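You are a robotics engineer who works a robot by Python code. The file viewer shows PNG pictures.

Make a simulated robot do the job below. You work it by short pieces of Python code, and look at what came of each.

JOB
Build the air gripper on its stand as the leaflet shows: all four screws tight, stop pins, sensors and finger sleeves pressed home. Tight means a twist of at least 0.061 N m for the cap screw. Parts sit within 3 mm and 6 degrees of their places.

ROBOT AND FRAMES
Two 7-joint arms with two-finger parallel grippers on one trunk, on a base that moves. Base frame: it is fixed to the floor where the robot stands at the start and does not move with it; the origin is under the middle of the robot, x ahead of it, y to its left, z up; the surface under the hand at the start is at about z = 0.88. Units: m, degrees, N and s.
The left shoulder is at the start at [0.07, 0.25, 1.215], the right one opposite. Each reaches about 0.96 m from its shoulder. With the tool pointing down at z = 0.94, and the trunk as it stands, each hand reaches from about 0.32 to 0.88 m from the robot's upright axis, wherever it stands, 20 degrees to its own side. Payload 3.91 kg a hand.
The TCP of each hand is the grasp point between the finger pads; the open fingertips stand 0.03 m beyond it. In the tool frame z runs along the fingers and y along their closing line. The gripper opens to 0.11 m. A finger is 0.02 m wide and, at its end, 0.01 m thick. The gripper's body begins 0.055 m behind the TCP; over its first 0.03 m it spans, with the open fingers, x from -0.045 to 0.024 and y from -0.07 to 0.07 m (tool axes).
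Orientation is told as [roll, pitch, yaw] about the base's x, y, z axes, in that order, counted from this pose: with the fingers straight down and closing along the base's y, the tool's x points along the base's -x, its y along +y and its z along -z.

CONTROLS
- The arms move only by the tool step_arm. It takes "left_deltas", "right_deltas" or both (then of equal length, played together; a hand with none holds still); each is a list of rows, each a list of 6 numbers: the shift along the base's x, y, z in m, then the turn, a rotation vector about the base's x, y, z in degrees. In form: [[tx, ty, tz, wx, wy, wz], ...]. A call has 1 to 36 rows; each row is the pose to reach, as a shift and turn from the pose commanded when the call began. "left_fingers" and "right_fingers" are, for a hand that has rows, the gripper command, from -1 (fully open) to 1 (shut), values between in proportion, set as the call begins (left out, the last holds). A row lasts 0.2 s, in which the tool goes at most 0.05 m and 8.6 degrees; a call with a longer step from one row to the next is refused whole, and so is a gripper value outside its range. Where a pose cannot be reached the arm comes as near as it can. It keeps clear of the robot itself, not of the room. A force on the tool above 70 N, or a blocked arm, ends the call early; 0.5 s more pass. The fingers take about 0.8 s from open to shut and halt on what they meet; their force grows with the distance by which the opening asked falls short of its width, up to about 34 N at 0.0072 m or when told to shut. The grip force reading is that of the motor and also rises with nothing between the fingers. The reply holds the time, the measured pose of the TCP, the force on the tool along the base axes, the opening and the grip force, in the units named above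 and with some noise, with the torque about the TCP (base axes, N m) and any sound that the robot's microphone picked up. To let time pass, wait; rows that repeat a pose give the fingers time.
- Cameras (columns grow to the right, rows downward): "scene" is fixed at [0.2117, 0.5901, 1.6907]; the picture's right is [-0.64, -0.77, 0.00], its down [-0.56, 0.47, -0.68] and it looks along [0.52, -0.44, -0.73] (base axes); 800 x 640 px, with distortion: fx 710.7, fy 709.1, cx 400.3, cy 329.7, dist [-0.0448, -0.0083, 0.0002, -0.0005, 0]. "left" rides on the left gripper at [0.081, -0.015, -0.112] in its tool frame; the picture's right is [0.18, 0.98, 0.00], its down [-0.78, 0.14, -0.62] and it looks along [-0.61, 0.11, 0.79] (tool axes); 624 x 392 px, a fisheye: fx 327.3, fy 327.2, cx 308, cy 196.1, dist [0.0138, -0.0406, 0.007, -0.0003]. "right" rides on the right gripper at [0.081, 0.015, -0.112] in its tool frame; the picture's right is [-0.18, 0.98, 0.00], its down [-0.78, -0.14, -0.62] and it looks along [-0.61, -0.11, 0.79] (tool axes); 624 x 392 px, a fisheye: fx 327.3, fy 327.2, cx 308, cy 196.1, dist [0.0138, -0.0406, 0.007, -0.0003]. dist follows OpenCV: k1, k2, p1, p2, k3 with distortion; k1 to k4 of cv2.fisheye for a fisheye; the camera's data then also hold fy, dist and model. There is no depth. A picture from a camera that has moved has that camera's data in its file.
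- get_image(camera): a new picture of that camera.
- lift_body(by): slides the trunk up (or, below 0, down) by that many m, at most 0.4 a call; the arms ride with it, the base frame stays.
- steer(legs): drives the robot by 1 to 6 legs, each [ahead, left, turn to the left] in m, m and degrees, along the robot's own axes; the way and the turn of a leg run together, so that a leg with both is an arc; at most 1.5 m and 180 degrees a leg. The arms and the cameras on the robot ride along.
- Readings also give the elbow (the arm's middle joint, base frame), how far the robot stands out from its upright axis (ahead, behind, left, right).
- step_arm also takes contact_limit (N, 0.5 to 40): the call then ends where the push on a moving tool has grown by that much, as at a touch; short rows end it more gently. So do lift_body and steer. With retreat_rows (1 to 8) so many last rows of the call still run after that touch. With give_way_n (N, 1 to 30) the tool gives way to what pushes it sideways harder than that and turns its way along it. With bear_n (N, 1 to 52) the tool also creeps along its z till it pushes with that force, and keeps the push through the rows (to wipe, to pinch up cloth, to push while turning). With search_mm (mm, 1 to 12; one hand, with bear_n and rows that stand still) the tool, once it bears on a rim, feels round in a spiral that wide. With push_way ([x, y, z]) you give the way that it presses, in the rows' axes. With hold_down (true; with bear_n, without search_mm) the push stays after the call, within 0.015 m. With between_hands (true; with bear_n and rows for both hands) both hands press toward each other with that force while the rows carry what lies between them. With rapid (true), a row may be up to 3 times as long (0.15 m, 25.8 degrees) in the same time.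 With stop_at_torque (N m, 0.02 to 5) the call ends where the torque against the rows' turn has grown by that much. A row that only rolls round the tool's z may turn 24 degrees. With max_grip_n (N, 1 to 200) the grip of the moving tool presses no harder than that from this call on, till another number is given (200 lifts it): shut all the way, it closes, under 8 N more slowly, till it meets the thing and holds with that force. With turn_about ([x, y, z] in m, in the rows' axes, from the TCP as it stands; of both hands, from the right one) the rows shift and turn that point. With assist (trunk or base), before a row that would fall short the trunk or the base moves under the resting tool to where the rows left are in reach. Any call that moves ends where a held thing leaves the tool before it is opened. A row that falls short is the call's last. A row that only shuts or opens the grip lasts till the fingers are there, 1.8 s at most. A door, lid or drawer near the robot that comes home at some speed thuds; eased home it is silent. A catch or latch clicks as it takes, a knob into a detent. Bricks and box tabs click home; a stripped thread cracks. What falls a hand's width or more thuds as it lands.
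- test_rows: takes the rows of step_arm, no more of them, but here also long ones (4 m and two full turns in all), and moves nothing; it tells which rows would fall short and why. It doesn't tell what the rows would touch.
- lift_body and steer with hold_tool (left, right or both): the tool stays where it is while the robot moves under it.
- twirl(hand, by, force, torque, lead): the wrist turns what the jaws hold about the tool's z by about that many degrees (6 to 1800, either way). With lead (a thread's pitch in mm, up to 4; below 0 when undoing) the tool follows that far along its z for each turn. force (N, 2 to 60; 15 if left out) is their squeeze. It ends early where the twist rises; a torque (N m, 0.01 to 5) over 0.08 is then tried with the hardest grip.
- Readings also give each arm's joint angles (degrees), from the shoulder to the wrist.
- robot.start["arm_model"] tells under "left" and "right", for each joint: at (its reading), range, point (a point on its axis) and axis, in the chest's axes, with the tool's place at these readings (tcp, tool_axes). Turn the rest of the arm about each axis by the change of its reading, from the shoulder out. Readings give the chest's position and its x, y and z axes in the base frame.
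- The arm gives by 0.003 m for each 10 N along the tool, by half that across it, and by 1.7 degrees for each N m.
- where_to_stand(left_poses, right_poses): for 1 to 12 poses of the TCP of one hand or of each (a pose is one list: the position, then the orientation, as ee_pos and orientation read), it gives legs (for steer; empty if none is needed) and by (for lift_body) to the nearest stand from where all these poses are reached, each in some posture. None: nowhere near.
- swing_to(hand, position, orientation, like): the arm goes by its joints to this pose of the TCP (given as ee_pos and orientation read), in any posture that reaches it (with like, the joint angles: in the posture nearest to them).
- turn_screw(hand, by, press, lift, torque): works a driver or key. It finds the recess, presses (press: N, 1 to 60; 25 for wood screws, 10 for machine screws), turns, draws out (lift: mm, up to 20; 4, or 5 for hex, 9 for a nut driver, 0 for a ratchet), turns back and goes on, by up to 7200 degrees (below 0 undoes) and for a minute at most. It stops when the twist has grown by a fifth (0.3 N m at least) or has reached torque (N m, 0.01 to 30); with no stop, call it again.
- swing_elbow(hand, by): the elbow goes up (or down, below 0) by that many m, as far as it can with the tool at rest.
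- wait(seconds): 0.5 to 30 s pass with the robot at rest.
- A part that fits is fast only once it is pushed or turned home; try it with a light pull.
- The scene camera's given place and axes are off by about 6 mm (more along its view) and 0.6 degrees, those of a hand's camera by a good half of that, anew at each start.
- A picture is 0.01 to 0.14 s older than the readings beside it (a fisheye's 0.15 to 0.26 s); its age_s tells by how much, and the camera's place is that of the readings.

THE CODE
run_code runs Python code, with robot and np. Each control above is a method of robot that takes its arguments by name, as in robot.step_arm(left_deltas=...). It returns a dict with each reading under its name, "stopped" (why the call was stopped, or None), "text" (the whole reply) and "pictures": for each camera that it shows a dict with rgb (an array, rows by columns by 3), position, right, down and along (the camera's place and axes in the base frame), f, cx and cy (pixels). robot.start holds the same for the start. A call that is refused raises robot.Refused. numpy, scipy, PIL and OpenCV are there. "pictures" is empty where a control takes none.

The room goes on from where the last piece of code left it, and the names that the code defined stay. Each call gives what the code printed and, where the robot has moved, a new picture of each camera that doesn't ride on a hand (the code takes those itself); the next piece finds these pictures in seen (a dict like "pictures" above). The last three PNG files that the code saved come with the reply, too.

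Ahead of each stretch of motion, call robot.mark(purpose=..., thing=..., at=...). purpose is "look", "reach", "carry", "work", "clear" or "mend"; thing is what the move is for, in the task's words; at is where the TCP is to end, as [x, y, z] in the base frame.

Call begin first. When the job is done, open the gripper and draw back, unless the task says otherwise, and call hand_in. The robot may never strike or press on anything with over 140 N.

Request:
begin()

```text
The code runs in /workdir/runs/start0.
time: 0.0
left_ee_pos: [0.3653, 0.4116, 1.2367]
left_orientation: [0.0, 0.1, 0.0]
left_ft_force: [-0.9, 0.1, -0.9]
left_torque: [-0.04, 0.01, -0.03]
left_width: 0.1098
left_grip_force: 0.1
left_joint angles: [130.5, 82.0, -94.4, 124.5, 116.4, -115.3, 48.3]
left_elbow: [0.1287, 0.6449, 1.2628]
right_ee_pos: [0.5774, 0.0024, 1.1462]
right_orientation: [-0.1, 0.2, -0.1]
right_ft_force: [0.3, -0.2, 0.6]
right_torque: [0.03, 0.0, 0.0]
right_width: 0.1101
right_grip_force: 0.1
right_joint angles: [89.3, 14.4, -70.5, 89.4, -91.1, 109.2, -105.3]
right_elbow: [0.4618, -0.3303, 1.218]
trunk travel left (down, up): [-0.65, 0.29]
robot x, y, heading: [0.0006, 0.0012, -0.2]
stands out: [0.626, 0.29, 0.719, 0.405]
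chest position: [0.0049, 0.0017, 1.2147]
chest axes: [[1.0, 0.0, -0.0034], [0.0, 1.0, -0.0016], [0.0034, 0.0016, 1.0]]
at 0 s; pictures: scene
```

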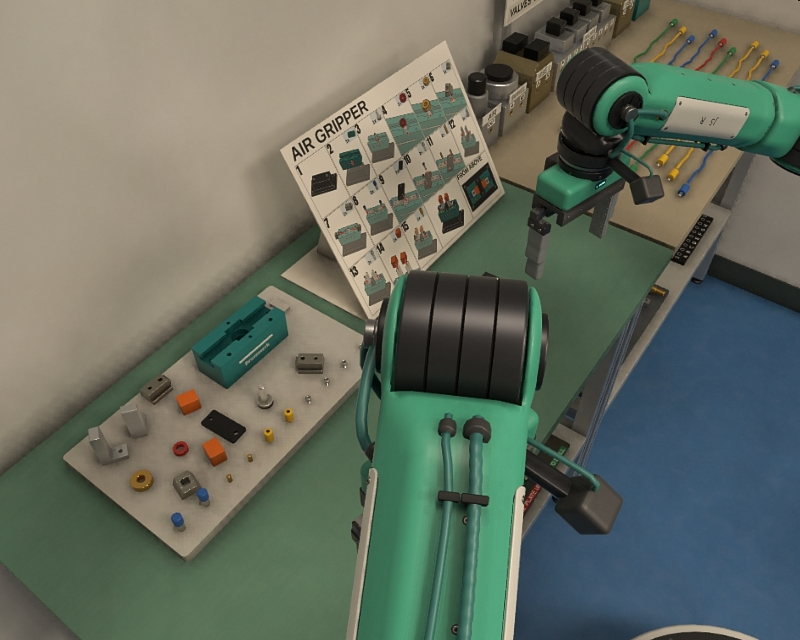

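```python
import numpy as np, cv2, os, json
from PIL import Image
print(os.getcwd())
print(robot.start.keys())
print(robot.start['text'] if 'text' in robot.start else '')
print(json.dumps(robot.start['arm_model'], default=lambda o: np.asarray(o).tolist())[:3000])
P={}
for c in ['scene','left','right']:
    r=robot.get_image(camera=c)
    p=r['pictures'][c]
    P[c]=p
    print(c,{k:v for k,v in p.items() if k!='rgb'})
    Image.fromarray(p['rgb']).save(f'{c}0.png')
print([m for m in dir(robot) if not m.startswith('_')])
```

```text
/workdir/runs/start0
dict_keys(['stopped', 'text', 'time', 'left_ee_pos', 'left_orientation', 'left_ft_force', 'left_torque', 'left_width', 'left_grip_force', 'left_joint angles', 'left_elbow', 'right_ee_pos', 'right_orientation', 'right_ft_force', 'right_torque', 'right_width', 'right_grip_force', 'right_joint angles', 'right_elbow', 'trunk travel left (down, up)', 'robot x, y, heading', 'stands out', 'chest position', 'chest axes', 'pictures', 'arm_model'])
time: 0.0
left_ee_pos: [0.3653, 0.4116, 1.2367]
left_orientation: [0.0, 0.1, 0.0]
left_ft_force: [-0.9, 0.1, -0.9]
left_torque: [-0.04, 0.01, -0.03]
left_width: 0.1098
left_grip_force: 0.1
left_joint angles: [130.5, 82.0, -94.4, 124.5, 116.4, -115.3, 48.3]
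left_elbow: [0.1287, 0.6449, 1.2628]
right_ee_pos: [0.5774, 0.0024, 1.1462]
right_orientation: [-0.1, 0.2, -0.1]
right_ft_force: [0.3, -0.2, 0.6]
right_torque: [0.03, 0.0, 0.0]
right_width: 0.1101
right_grip_force: 0.1
right_joint angles: [89.3, 14.4, -70.5, 89.4, -91.1, 109.2, -105.3]
right_elbow: [0.4618, -0.3303, 1.218]
trunk travel left (down, up): [-0.65, 0.29]
robot x, y, heading: [0.0006, 0.0012, -0.2]
stands out: [0.626, 0.29, 0.719, 0.405]
chest position: [0.0049, 0.0017, 1.2147]
chest axes: [[1.0, 0.0, -0.0034], [0.0, 1.0, -0.0016], [0.0034, 0.0016, 1.0]]
{"left": {"at": [130.49, 81.99, -94.42, 124.46, 116.44, -115.35, 48.28], "range": [[-66.0, 170.0], [-23.0, 147.0], [-147.0, 147.0], [2.0, 144.0], [-164.0, 164.0], [-115.0, 115.0], [-172.0, 172.0]], "point": [[0.0659, 0.1725, 0.0008], [0.0659, 0.2481, 0.001], [0.0786, 0.3669, 0.012], [0.1241, 0.6413, 0.0496], [0.2058, 0.5761, 0.1087], [0.3565, 0.4061, 0.2169], [0.3568, 0.4062, 0.1619]], "axis": [[0.0, -1.0, -0.0016], [-0.6519, -0.0012, 0.7583], [-0.1056, -0.9901, -0.0924], [0.5921, 0.012, -0.8058], [-0.5989, 0.6755, -0.43], [-0.7464, -0.6654, -0.0057], [-0.0057, -0.0022, 1.0]], "slides": [false, false, false, false, false, false, false], "tcp": [0.3576, 0.4065, 0.0269], "tool_axes": [[-1.0, 0.0, -0.0057], [0.0, 1.0, 0.0022], [0.0057, 0.0022, -1.0]]}, "right": {"at": [89.28, 14.35, -70.51, 89.36, -91.09, 109.23, -105.31], "range": [[-66.0, 170.0], [-23.0, 147.0], [-147.0, 147.0], [2.0, 144.0], [-164.0, 164.0], [-115.0, 115.0], [-172.0, 172.0]], "point": [[0.0659, -0.1763, 0.0003], [0.0659, -0.2519, 0.0002], [0.1821, -0.2817, -0.001], [0.4581, -0.3328, 0.0031], [0.5068, -0.2302, 0.0422], [0.569, -0.0013, 0.126], [0.5693, -0.0012, 0.071]], "axis": [[0.0, -1.0, -0.0016], [-0.0092, 0.0016, -1.0], [0.9688, -0.2478, -0.0093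], [-0.074, -0.3247, 0.9429], [0.2475, 0.91, 0.3327], [-0.9645, 0.2641, -0.0049], [0.0057, 0.0022, -1.0]], "slides": [false, false, false, false, false, false, false], "tcp": [0.5701, -0.0009, -0.064], "tool_axes": [[-1.0, 0.0001, -0.0057], [0.0001, 1.0, 0.0022], [0.0057, 0.0022, -1.0]]}}
scene {'position': array([0.2117, 0.5901, 1.6907]), 'right': array([-0.6429, -0.766 ,  0.    ]), 'down': array([-0.5622,  0.4719, -0.6791]), 'along': array([ 0.5202, -0.4366, -0.734 ]), 'f': 710.7, 'cx': 400.3, 'cy': 329.7, 'fy': 709.1, 'dist': array([-0.0448, -0.0083,  0.0002, -0.0005,  0.    ]), 'model': 'radial', 'age_s': 0.028}
left {'position': array([0.2843, 0.3956, 1.3493]), 'right': array([-0.1788,  0.9839, -0.0013]), 'down': array([0.7757, 0.1417, 0.6149]), 'along': array([ 0.6051,  0.1089, -0.7887]), 'f': 327.3, 'cx': 308.0, 'cy': 196.1, 'fy': 327.2, 'dist': array([ 0.0138, -0.0406,  0.007 , -0.0003]), 'model': 'fisheye', 'age_s': 0.184}
right {'position': array([0.4971, 0.0186, 1.2578]), 'right': array([ 1.771e-01,  9.842e-01, -9.000e-04]), 'down': array([ 0.7757, -0.1391,  0.6155]), 'along': array([ 0.6057, -0.1098, -0.7882]), 'f': 327.3, 'cx': 308.0, 'cy': 196.1, 'fy': 327.2, 'dist': array([ 0.0138, -0.0406,  0.007 , -0.0003]), 'model': 'fisheye', 'age_s': 0.162}
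['Refused', 'start']
at 0 s; pictures: scene0.png, left0.png, right0.png
```

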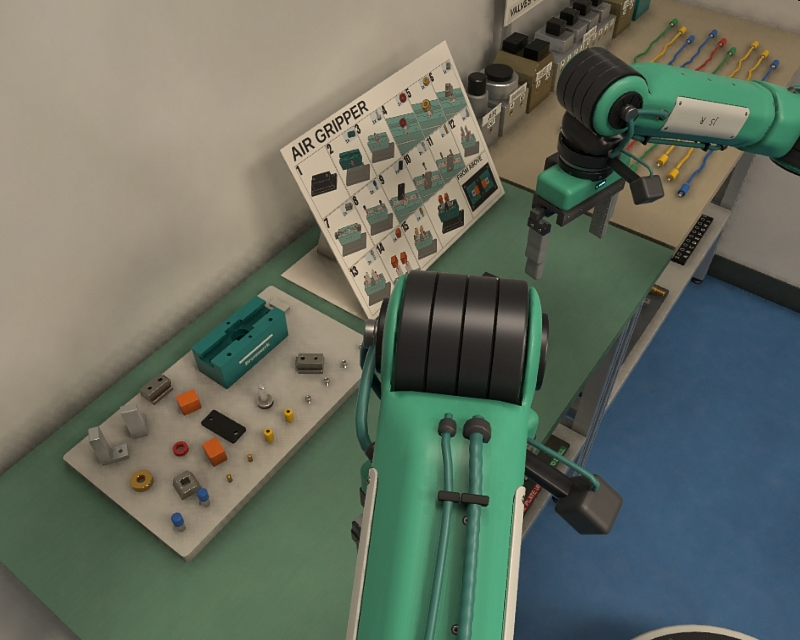

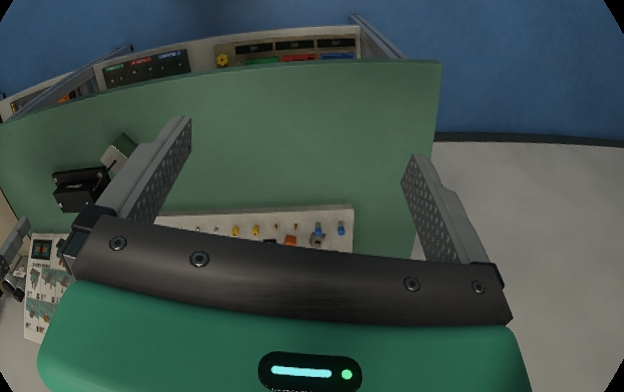

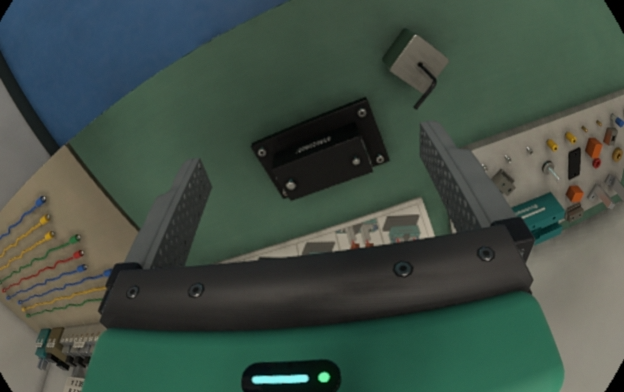

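```python
def grab(cam,n=1):
    ims=[]
    for i in range(n):
        p=robot.get_image(camera=cam)['pictures'][cam]
        ims.append(p['rgb'].astype(np.float32))
    p=dict(p); p['rgb']=np.clip(np.mean(ims,0)+.5,0,255).astype(np.uint8); p['f32']=np.mean(ims,0)
    return p
def crop(p,x0,y0,x1,y1,s,name,rot=0):
    im=p['rgb'] if isinstance(p,dict) else p
    c=cv2.resize(im[y0:y1,x0:x1],None,fx=s,fy=s,interpolation=cv2.INTER_CUBIC)
    if rot: c=np.rot90(c,rot)
    Image.fromarray(np.ascontiguousarray(c)).save(name)
S0=grab('scene',6)
crop(S0,270,30,520,330,4,'a.png')
crop(S0,50,270,380,570,4,'b.png')
print(robot.wait.__doc__ if hasattr(robot.wait,'__doc__') else '')
```

```text
None
at 0 s; pictures: a.png, b.png
```

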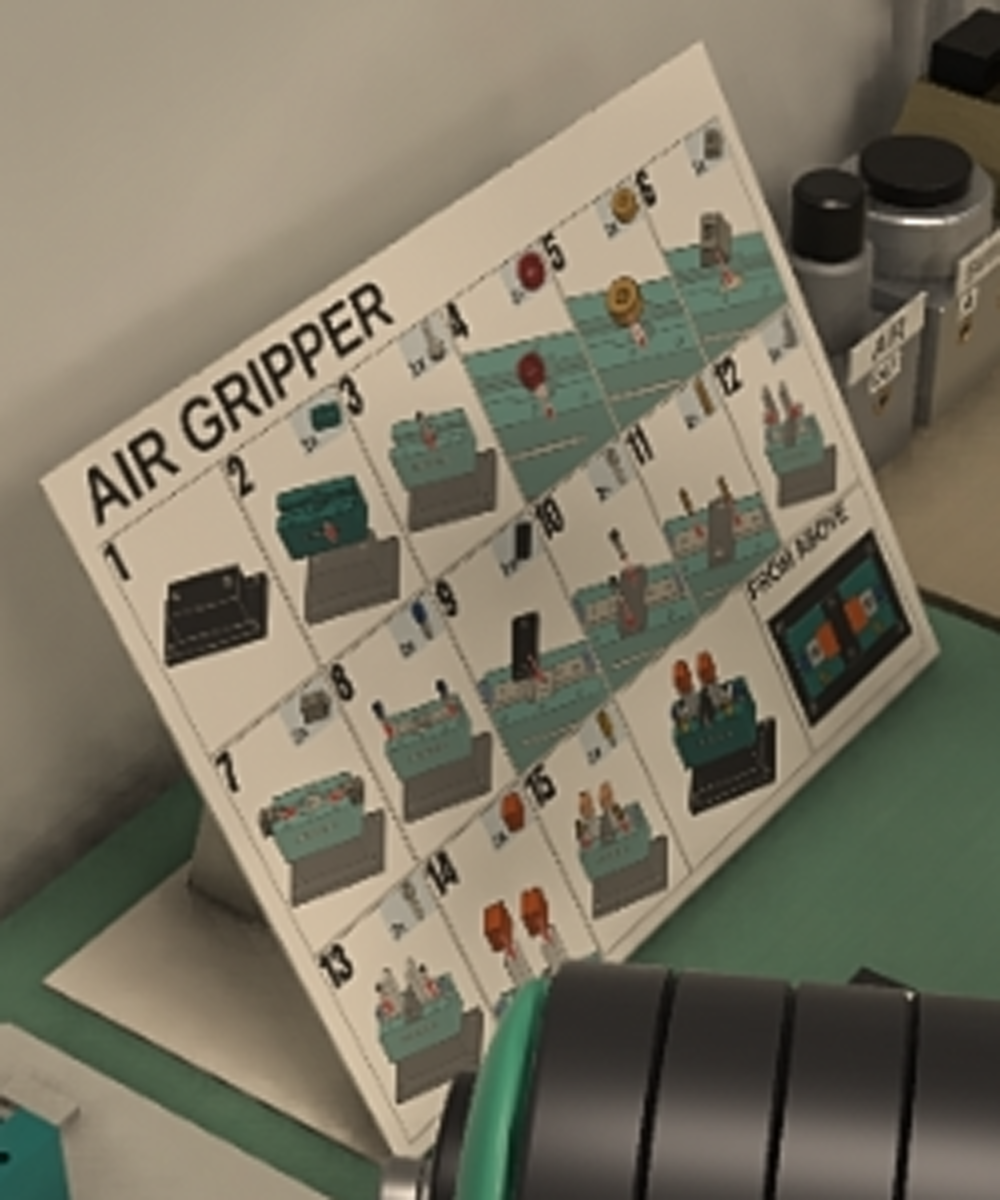

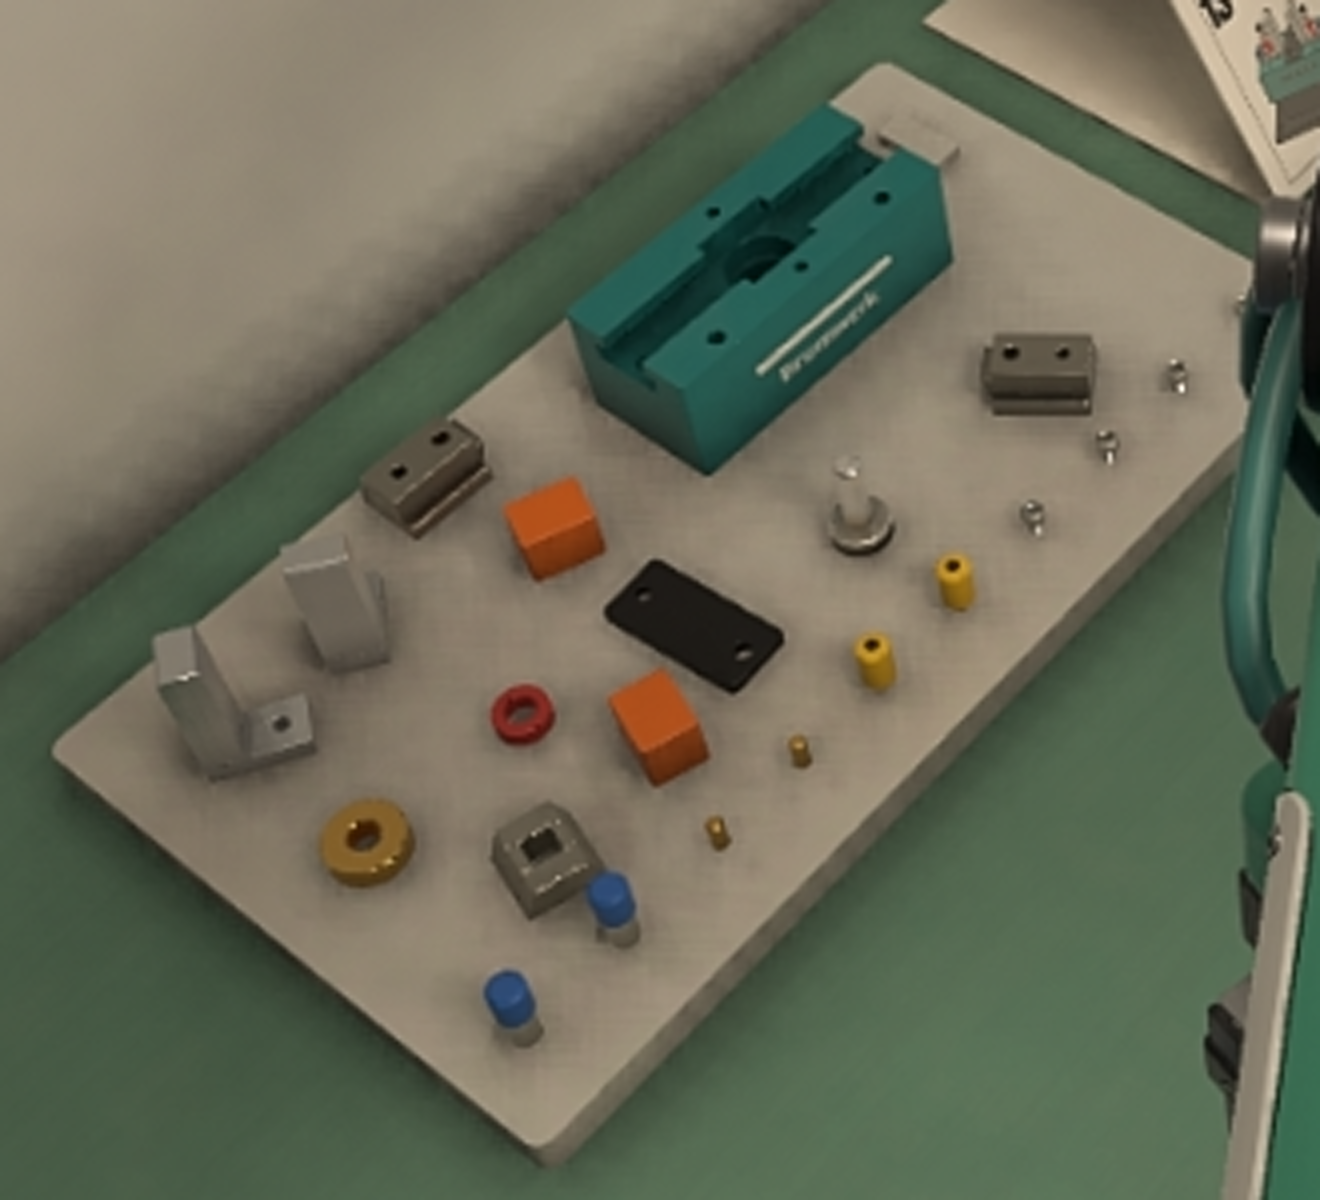

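```python
lib = r'''
import numpy as np, cv2
from PIL import Image
from scipy.spatial.transform import Rotation as Rot
def camR(p):
    M=np.array([p['right'],p['down'],p['along']],float)
    U,_,Vt=np.linalg.svd(M); return U@Vt      # rows: cam axes in base
def Kof(p): return np.array([[p['f'],0,p['cx']],[0,p['fy'],p['cy']],[0,0,1.]])
def proj(p,X):
    X=np.asarray(X,float); one=X.ndim==1; X=X.reshape(-1,3)
    c=(X-p['position'])@camR(p).T
    d=p['dist']
    if p['model']=='fisheye':
        r=np.hypot(c[:,0],c[:,1]); th=np.arctan2(r,c[:,2])
        td=th*(1+d[0]*th**2+d[1]*th**4+d[2]*th**6+d[3]*th**8)
        s=td/np.maximum(r,1e-12); x=c[:,0]*s; y=c[:,1]*s
    else:
        a=c[:,0]/c[:,2]; b=c[:,1]/c[:,2]; r2=a*a+b*b
        k=1+d[0]*r2+d[1]*r2**2+d[4]*r2**3
        x=a*k+2*d[2]*a*b+d[3]*(r2+2*a*a); y=b*k+d[2]*(r2+2*b*b)+2*d[3]*a*b
    uv=np.stack([p['f']*x+p['cx'],p['fy']*y+p['cy']],1)
    return uv[0] if one else uv
def ray(p,uv):
    uv=np.asarray(uv,float); one=uv.ndim==1; uv=uv.reshape(-1,2)
    d=p['dist']
    if p['model']=='fisheye':
        x=(uv[:,0]-p['cx'])/p['f']; y=(uv[:,1]-p['cy'])/p['fy']; td=np.hypot(x,y); th=td.copy()
        for i in range(20):
            f=th*(1+d[0]*th**2+d[1]*th**4+d[2]*th**6+d[3]*th**8)-td
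            g=1+3*d[0]*th**2+5*d[1]*th**4+7*d[2]*th**6+9*d[3]*th**8
            th=th-f/g
        s=np.sin(th)/np.maximum(td,1e-12); c=np.stack([x*s,y*s,np.cos(th)],1)
    else:
        n=cv2.undistortPoints(uv.reshape(-1,1,2),Kof(p),np.array(d,float)).reshape(-1,2)
        c=np.c_[n,np.ones(len(n))]; c/=np.linalg.norm(c,axis=1)[:,None]
    w=c@camR(p)
    return w[0] if one else w
def onz(p,uv,z):
    w=ray(p,uv); o=np.asarray(p['position'])
    t=(z-o[2])/w[...,2]
    return o+w*np.asarray(t)[...,None]
def tri(obs):
    A=np.zeros((3,3)); b=np.zeros(3)
    for p,uv in obs:
        w=ray(p,uv); M=np.eye(3)-np.outer(w,w); A+=M; b+=M@p['position']
    X=np.linalg.solve(A,b)
    return X,[np.round(proj(p,X)-np.asarray(uv),1) for p,uv in obs]
def rect(p,o,ex,ey,w,h,res):
    """view of plane: pixel (i,j) -> o+ex*i*res+ey*j*res"""
    ii,jj=np.meshgrid(np.arange(int(w/res)),np.arange(int(h/res)))
    X=np.asarray(o)+ii[...,None]*res*np.asarray(ex)+jj[...,None]*res*np.asarray(ey)
    uv=proj(p,X.reshape(-1,3)).reshape(ii.shape+(2,)).astype(np.float32)
    return cv2.remap(p['rgb'],uv[...,0],uv[...,1],cv2.INTER_CUBIC)
def save(im,name): Image.fromarray(np.ascontiguousarray(im)).save(name)
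R0=np.array([[-1.,0,0],[0,1,0],[0,0,-1]])
def toolR(rpy): return Rot.from_euler('xyz',rpy,degrees=True).as_matrix()@R0
def rpyof(R): return Rot.from_matrix(R@R0.T).as_euler('xyz',degrees=True)
'''
open('lib.py','w').write(lib); exec(lib)
np.set_printoptions(precision=4,suppress=True,linewidth=150)
L0=grab('left',6); Rr0=grab('right',6)
crop(Rr0,230,10,480,220,5,'a.png'); crop(Rr0,470,80,624,260,6,'b.png'); crop(L0,0,100,380,350,3,'c.png')
for n,uv in dict(tray_a=(63,458),tray_b=(187,557),tray_c=(272,286)).items(): print(n,onz(S0,uv,0.89))
for n,uv in dict(lf_br=(505,193),lf_bl=(370,320)).items(): print(n,onz(S0,uv,0.88))
for n,uv in dict(s1=(251,146),s2=(365,97),s3=(389,161),key=(420,65)).items(): print(n,onz(Rr0,uv,0.885))
```

```text
tray_a [0.8889 0.6065 0.89  ]
tray_b [0.6592 0.5463 0.89  ]
tray_c [0.9881 0.2115 0.89  ]
lf_br [ 0.9298 -0.2722  0.88  ]
lf_bl [0.8329 0.131  0.88  ]
s1 [ 0.6883 -0.0921  0.885 ]
s2 [0.6463 0.0613 0.885 ]
s3 [0.7433 0.0861 0.885 ]
key [0.613  0.1322 0.885 ]
at 0 s; pictures: a.png, b.png, c.png
```

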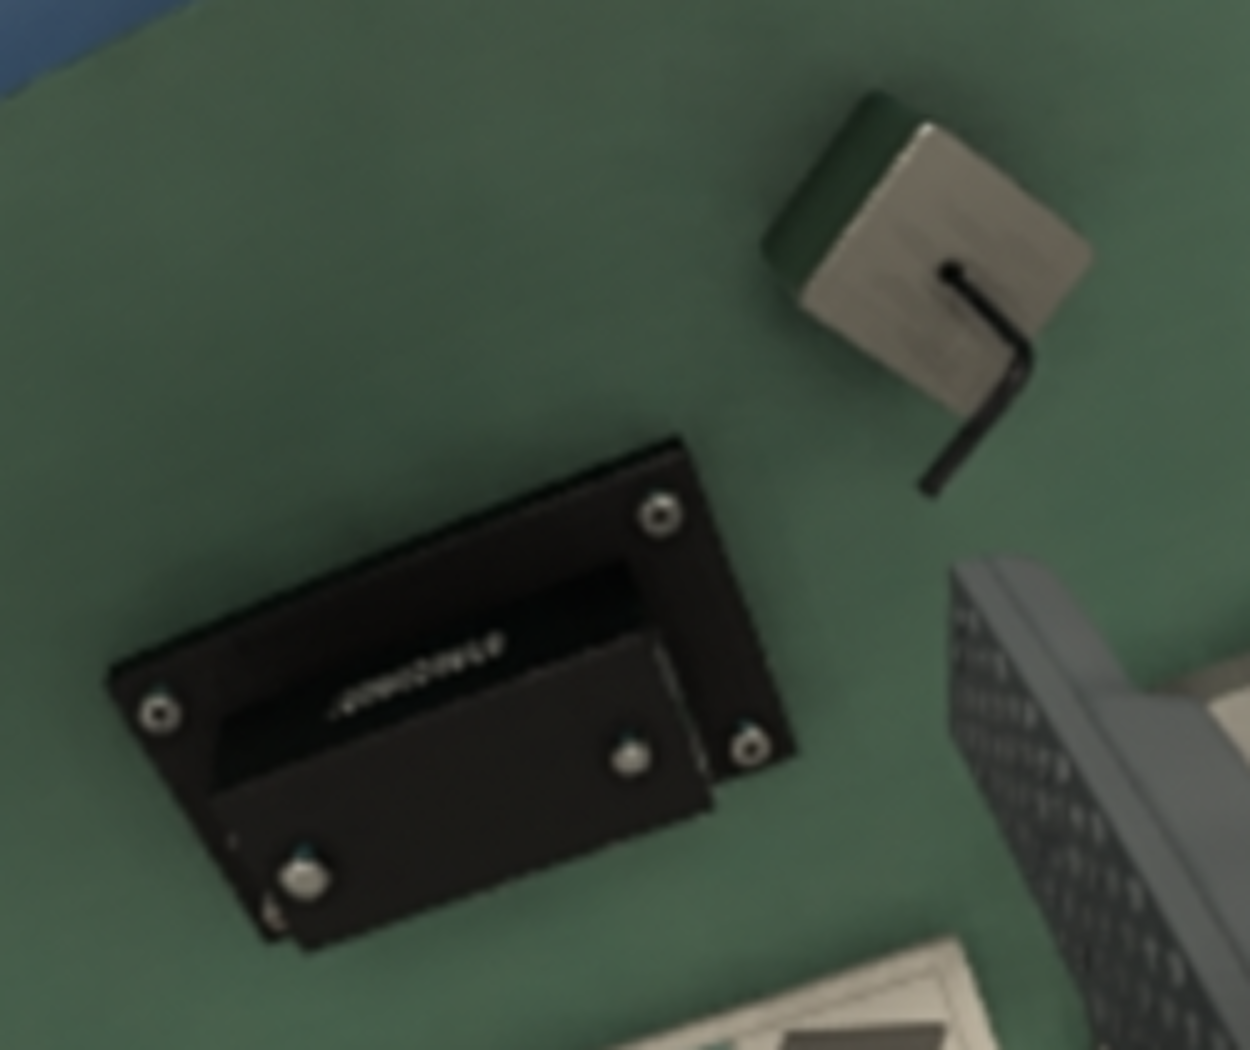

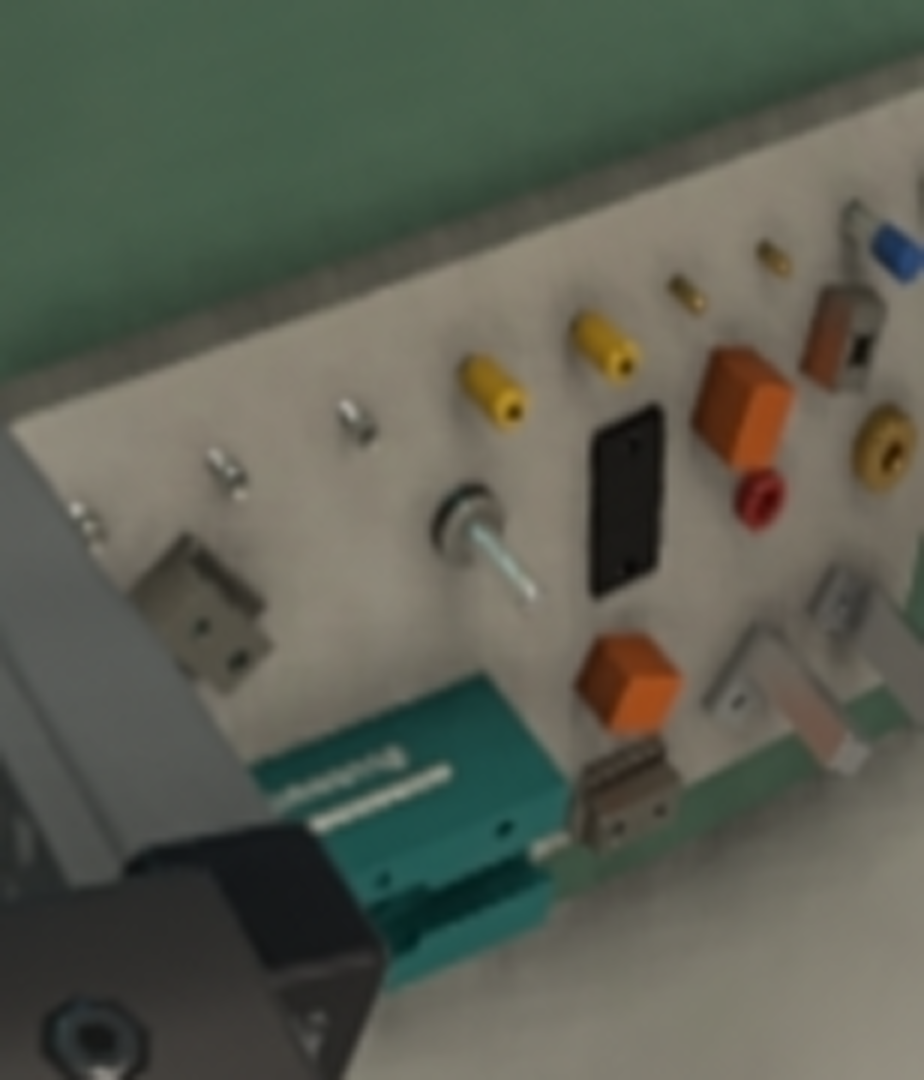

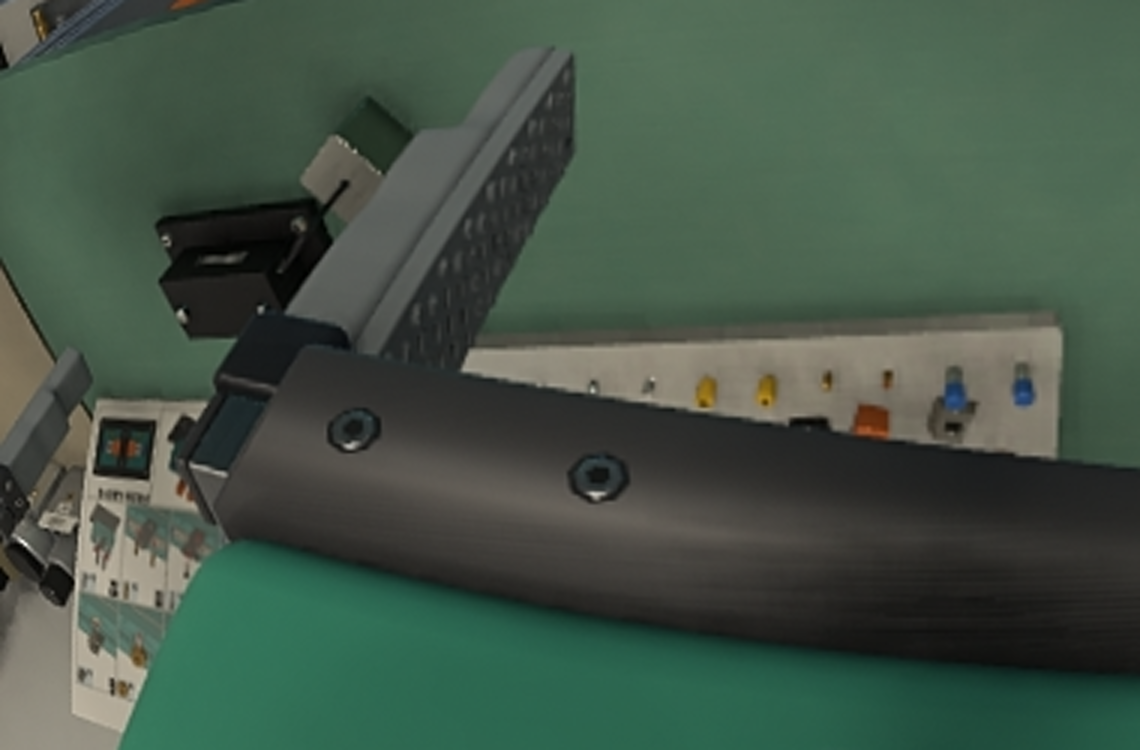

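```python
def top(p,z,x0,x1,y0,y1,res):
    # image up = +x, image left = +y
    return rect(p,[x1,y1,z],[0,-1,0],[-1,0,0],y1-y0,x1-x0,res)
def gridded(im,x0,x1,y0,y1,res,step=0.1):
    im=im.copy()
    for x in np.arange(np.ceil(x0/step)*step,x1,step):
        j=int((x1-x)/res); cv2.line(im,(0,j),(im.shape[1],j),(255,255,0),1); cv2.putText(im,f'{x:.2f}',(2,j-2),0,0.45,(255,255,0),1)
    for y in np.arange(np.ceil(y0/step)*step,y1,step):
        i=int((y1-y)/res); cv2.line(im,(i,0),(i,im.shape[0]),(255,255,0),1); cv2.putText(im,f'{y:.2f}',(i+2,12),0,0.45,(255,255,0),1)
    return im
A=(0.2,1.2,-0.5,0.9,0.0012)
for p,n in ((S0,'a'),(L0,'b'),(Rr0,'c')):
    save(gridded(top(p,0.88,*A),*A),n+'.png')
```

```text
at 0 s; pictures: a.png, b.png, c.png
```

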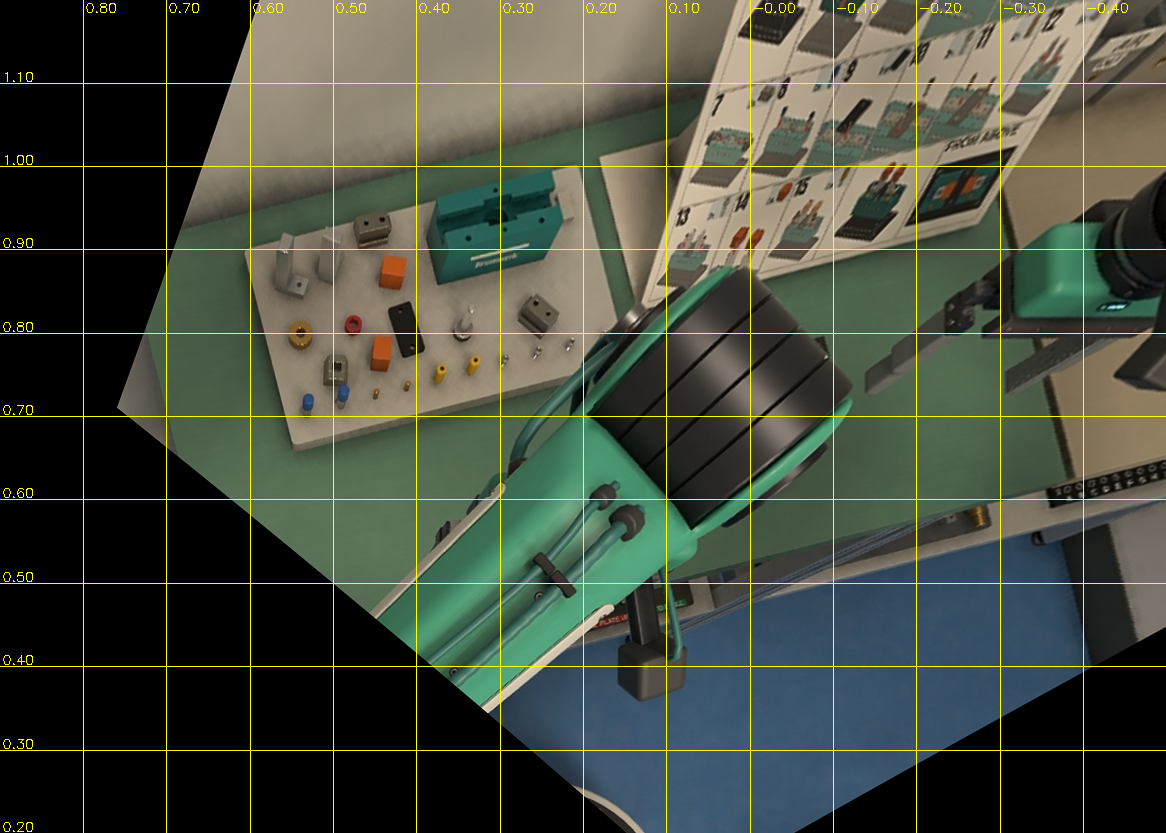

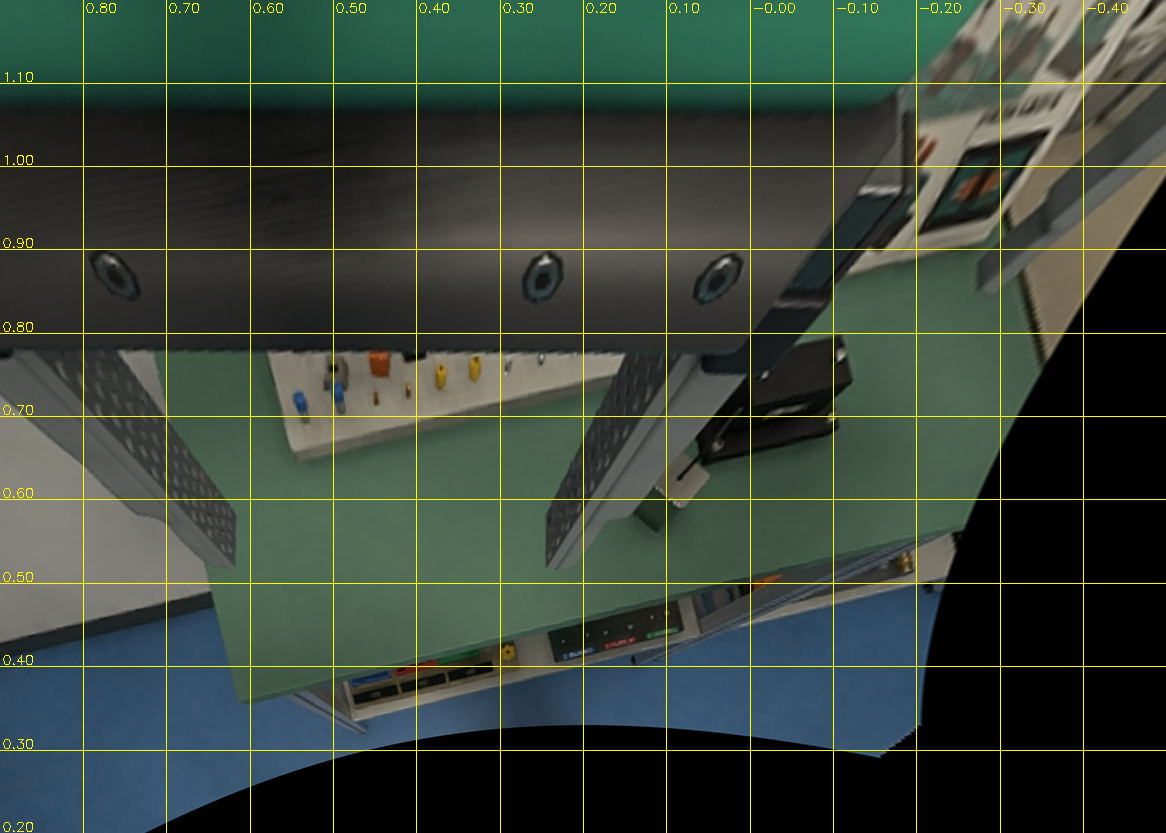

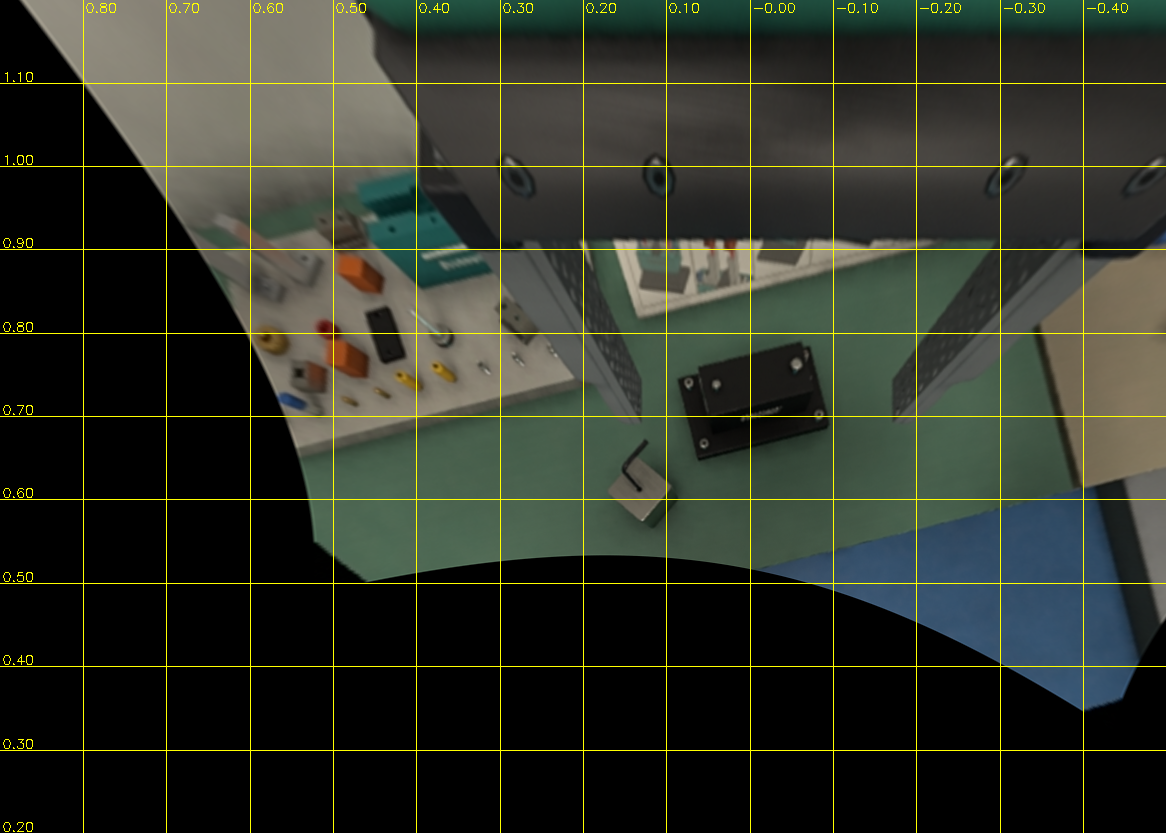

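```python
rs=[robot.get_image(camera='left') for i in range(8)]
print(rs[0].keys()); print(rs[0]['text'])
for r in rs: print(r.get('left_ee_pos'),r.get('left_orientation'),r['pictures']['left']['position'],r['pictures']['left']['along'])
# leaflet plane
S0=grab('scene',20)
bl=onz(S0,(369,321),0.882); br=onz(S0,(505,193),0.882)
ex=(br-bl)/np.linalg.norm(br-bl); print(bl,br,np.linalg.norm(br-bl),np.degrees(np.arctan2(ex[0],-ex[1])))
def hitplane(p,uv,o,n):
    w=ray(p,uv); return p['position']+w*((o-p['position'])@n)/(w@n)
tl=hitplane(S0,(280,150),bl,ex); tr=hitplane(S0,(445.5,40),br,ex); print(tl,tr,np.linalg.norm(tl-bl),np.linalg.norm(tr-br))
ey=((bl-tl)+(br-tr))/2; H=np.linalg.norm(ey); ey/=H; print(ey,H)
save(rect(S0,tl,ex,ey,0.42,0.31,0.0003),'a.png')
print(robot.where_to_stand(left_poses=[[0.905,0.455,0.925,0,0,14],[0.86,0.55,0.925,0,0,14],[0.7,0.0,0.98,0,0,14],[0.7,0.0,1.1,0,0,14],[0.89,0.3,0.95,0,0,104]],right_poses=[[0.7,-0.05,0.98,0,0,14]]))
```

```text
dict_keys(['stopped', 'text', 'taken', 'pictures'])
taken
None None [0.2843 0.3956 1.3493] [ 0.6051  0.1089 -0.7887]
None None [0.2843 0.3956 1.3493] [ 0.6051  0.1089 -0.7887]
None None [0.2843 0.3956 1.3493] [ 0.6051  0.1089 -0.7887]
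None None [0.2843 0.3956 1.3493] [ 0.6051  0.1089 -0.7887]
None None [0.2843 0.3956 1.3493] [ 0.6051  0.1089 -0.7887]
None None [0.2843 0.3956 1.3493] [ 0.6051  0.1089 -0.7887]
None None [0.2843 0.3956 1.3493] [ 0.6051  0.1089 -0.7887]
None None [0.2843 0.3956 1.3493] [ 0.6051  0.1089 -0.7887]
[0.8306 0.1347 0.882 ] [ 0.9281 -0.27    0.882 ] 0.41628730296524274 13.535290230118335
[0.974  0.1692 1.137 ] [ 1.0736 -0.235   1.1397] 0.2945293938501395 0.29803205788566006
[-0.4875 -0.1174 -0.8652] 0.2962806063104621
{'stopped': None, 'text': 'legs: [[0.225, 0.0, 0.0], [0.0, 0.0, -15.0]]\nby: 0.0', 'legs': [[0.225, 0.0, 0.0], [0.0, 0.0, -15.0]], 'by': 0.0, 'pictures': {}}
at 0 s; pictures: scene, a.png
```

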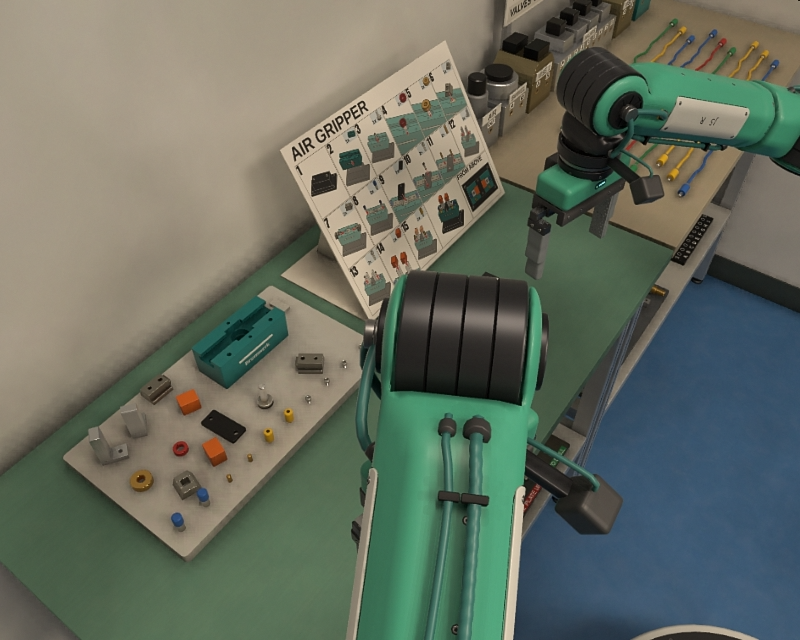

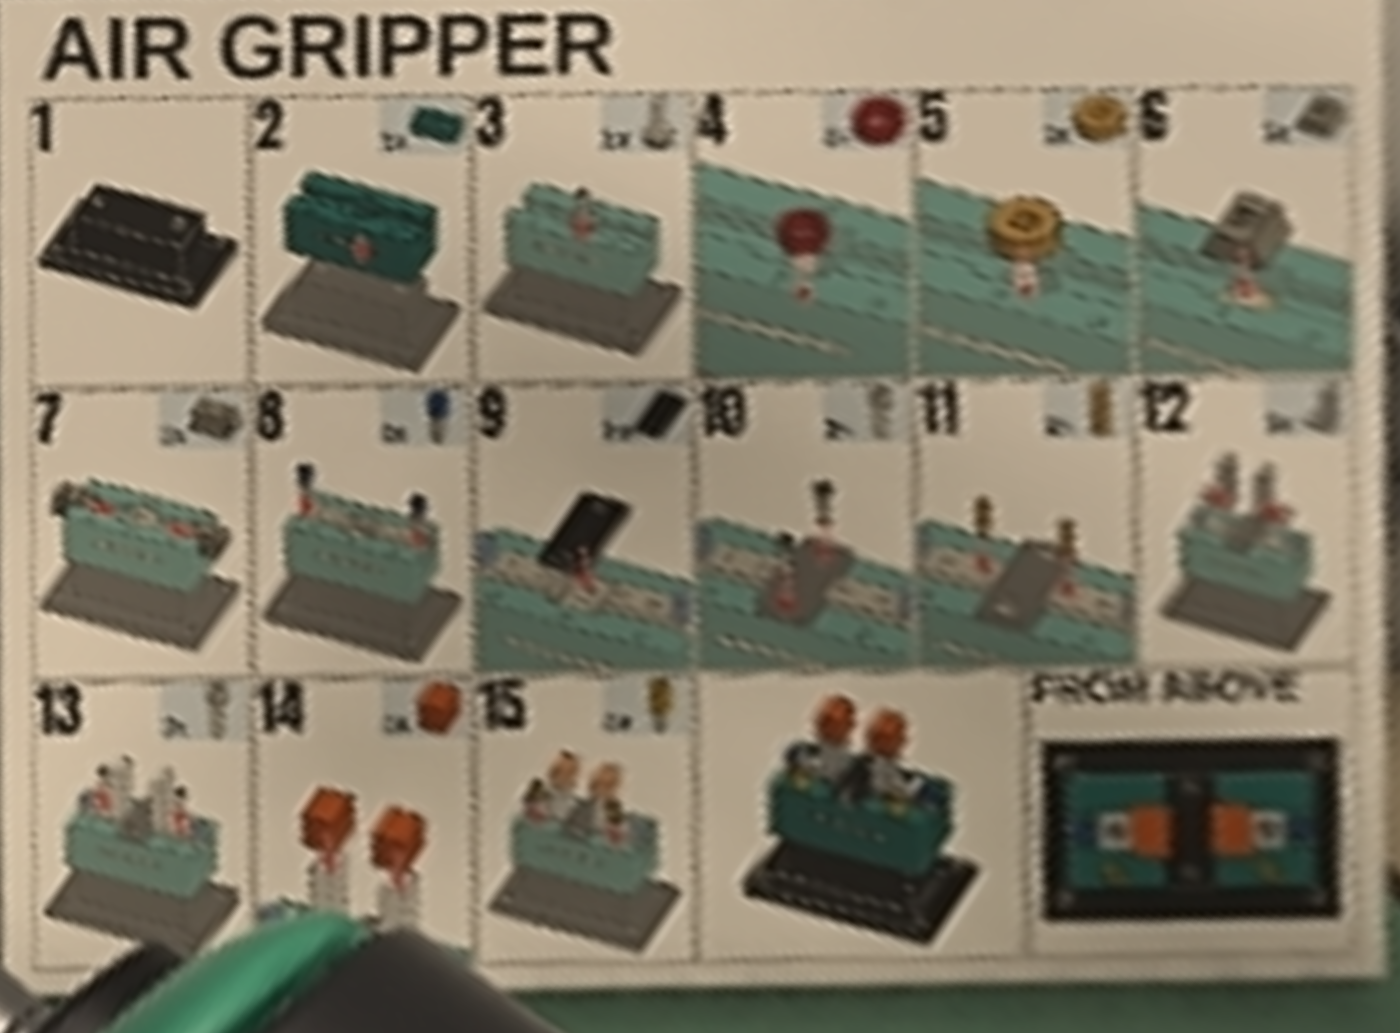

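```python
crop(S0,520,480,800,640,4,'a.png')
for z in (0.1,0.2,0.3,0.4,0.5,0.6):
    X=onz(S0,[(608,638),(640,630),(680,626),(720,629),(750,638)],z); print(z,X[:,:2].round(3).tolist(),np.hypot(X[:,0],X[:,1]))
TH=np.radians(13.8); U=np.array([np.cos(TH),np.sin(TH),0]); V=np.array([-np.sin(TH),np.cos(TH),0]); Z=np.array([0,0,1.])
def uvz(X): X=np.asarray(X); return np.stack([X@U,X@V,X@Z],-1)
def xyz(u,v,z): return u*U+v*V+z*Z
print('wall',uvz(onz(S0,[(3,473),(100,396),(200,316),(300,236)],0.88)))
print('edge',uvz(onz(L0,[(440,61),(300,65),(150,82),(10,122)],0.88)))
AM=robot.start['arm_model']
def fk(hand,q):
    m=AM[hand]; T=np.eye(4); pts=[]
    for i in range(7):
        a=np.array(m['axis'][i]); p=np.array(m['point'][i]); R=Rot.from_rotvec(a/np.linalg.norm(a)*np.radians(q[i]-m['at'][i])).as_matrix()
        pts.append(T[:3,:3]@p+T[:3,3])
        M=np.eye(4); M[:3,:3]=R; M[:3,3]=p-R@p; T=T@M
    return T[:3,:3]@np.array(m['tcp'])+T[:3,3], T[:3,:3]@np.array(m['tool_axes']).T, np.array(pts)
print(fk('left',AM['left']['at'])[0])
```

```text
0.1 [[0.338, -0.111], [0.302, -0.179], [0.249, -0.254], [0.186, -0.317], [0.13, -0.35]] [0.3557 0.3516 0.3559 0.3671 0.3735]
0.2 [[0.33, -0.067], [0.297, -0.131], [0.247, -0.201], [0.187, -0.26], [0.135, -0.291]] [0.3367 0.3243 0.3184 0.3202 0.3209]
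0.3 [[0.322, -0.023], [0.291, -0.082], [0.244, -0.148], [0.189, -0.203], [0.14, -0.232]] [0.3228 0.3025 0.2858 0.2771 0.271 ]
0.4 [[0.314, 0.021], [0.285, -0.034], [0.242, -0.095], [0.191, -0.146], [0.145, -0.173]] [0.3147 0.2874 0.26   0.2399 0.2258]
0.5 [[0.306, 0.065], [0.28, 0.014], [0.24, -0.042], [0.192, -0.089], [0.15, -0.114]] [0.3129 0.28   0.2433 0.2117 0.1885]
0.6 [[0.298, 0.109], [0.274, 0.063], [0.237, 0.011], [0.194, -0.032], [0.155, -0.055]] [0.3175 0.281  0.2376 0.1965 0.1648]
wall [[ 1.0616  0.4384  0.88  ]
 [ 1.0615  0.2781  0.88  ]
 [ 1.0635  0.081   0.88  ]
 [ 1.0669 -0.1609  0.88  ]]
edge [[ 0.4904  0.5072  0.88  ]
 [ 0.4953  0.2965  0.88  ]
 [ 0.4923  0.0581  0.88  ]
 [ 0.4942 -0.3371  0.88  ]]
[0.3576 0.4065 0.0269]
at 0 s; pictures: a.png
```

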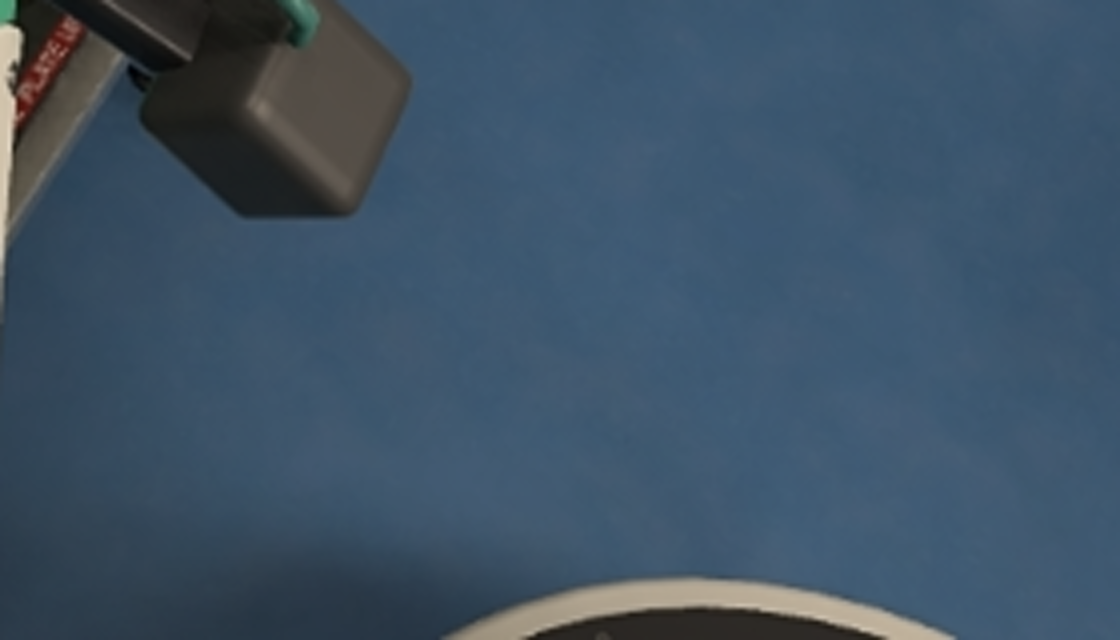

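```python
LOG=[]
ST=dict(robot.start)
def upd(r,show=True):
    global ST
    if 'left_ee_pos' in r: ST=r
    LOG.append({k:v for k,v in r.items() if k!='pictures'})
    if show: print(r['text'])
    return r
robot.mark(purpose='reach',thing='gripper body',at=[0.53,0.41,1.237])
r=upd(robot.steer(legs=[[0.165,0,0]]))
L1=grab('left',8); R1=grab('right',8)
crop(L1,0,0,624,392,2,'a.png'); crop(R1,0,0,624,392,2,'b.png')
```

```text
time: 2.2
left_ee_pos: [0.5308, 0.4112, 1.2384]
left_orientation: [0.0, 0.1, 0.0]
left_ft_force: [-0.1, 0.3, 0.7]
left_torque: [0.0, 0.01, -0.03]
left_width: 0.1098
left_grip_force: 0.2
left_joint angles: [130.5, 82.0, -94.4, 124.4, 116.5, -115.4, 48.3]
left_elbow: [0.2932, 0.6427, 1.2618]
right_ee_pos: [0.7414, 0.0028, 1.1469]
right_orientation: [-0.1, 0.2, -0.1]
right_ft_force: [-0.4, 0.6, -0.2]
right_torque: [-0.03, -0.01, 0.0]
right_width: 0.1101
right_grip_force: 0.1
right_joint angles: [89.3, 14.4, -70.5, 89.4, -91.0, 109.3, -105.3]
right_elbow: [0.6296, -0.3309, 1.2175]
trunk travel left (down, up): [-0.65, 0.29]
robot x, y, heading: [0.166, -0.0004, -0.1]
stands out: [0.625, 0.29, 0.719, 0.405]
chest position: [0.1689, 0.0016, 1.2152]
chest axes: [[1.0, 0.0001, -0.0029], [-0.0001, 1.0, -0.0016], [0.0029, 0.0016, 1.0]]
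at 2 s; pictures: scene, a.png, b.png
```

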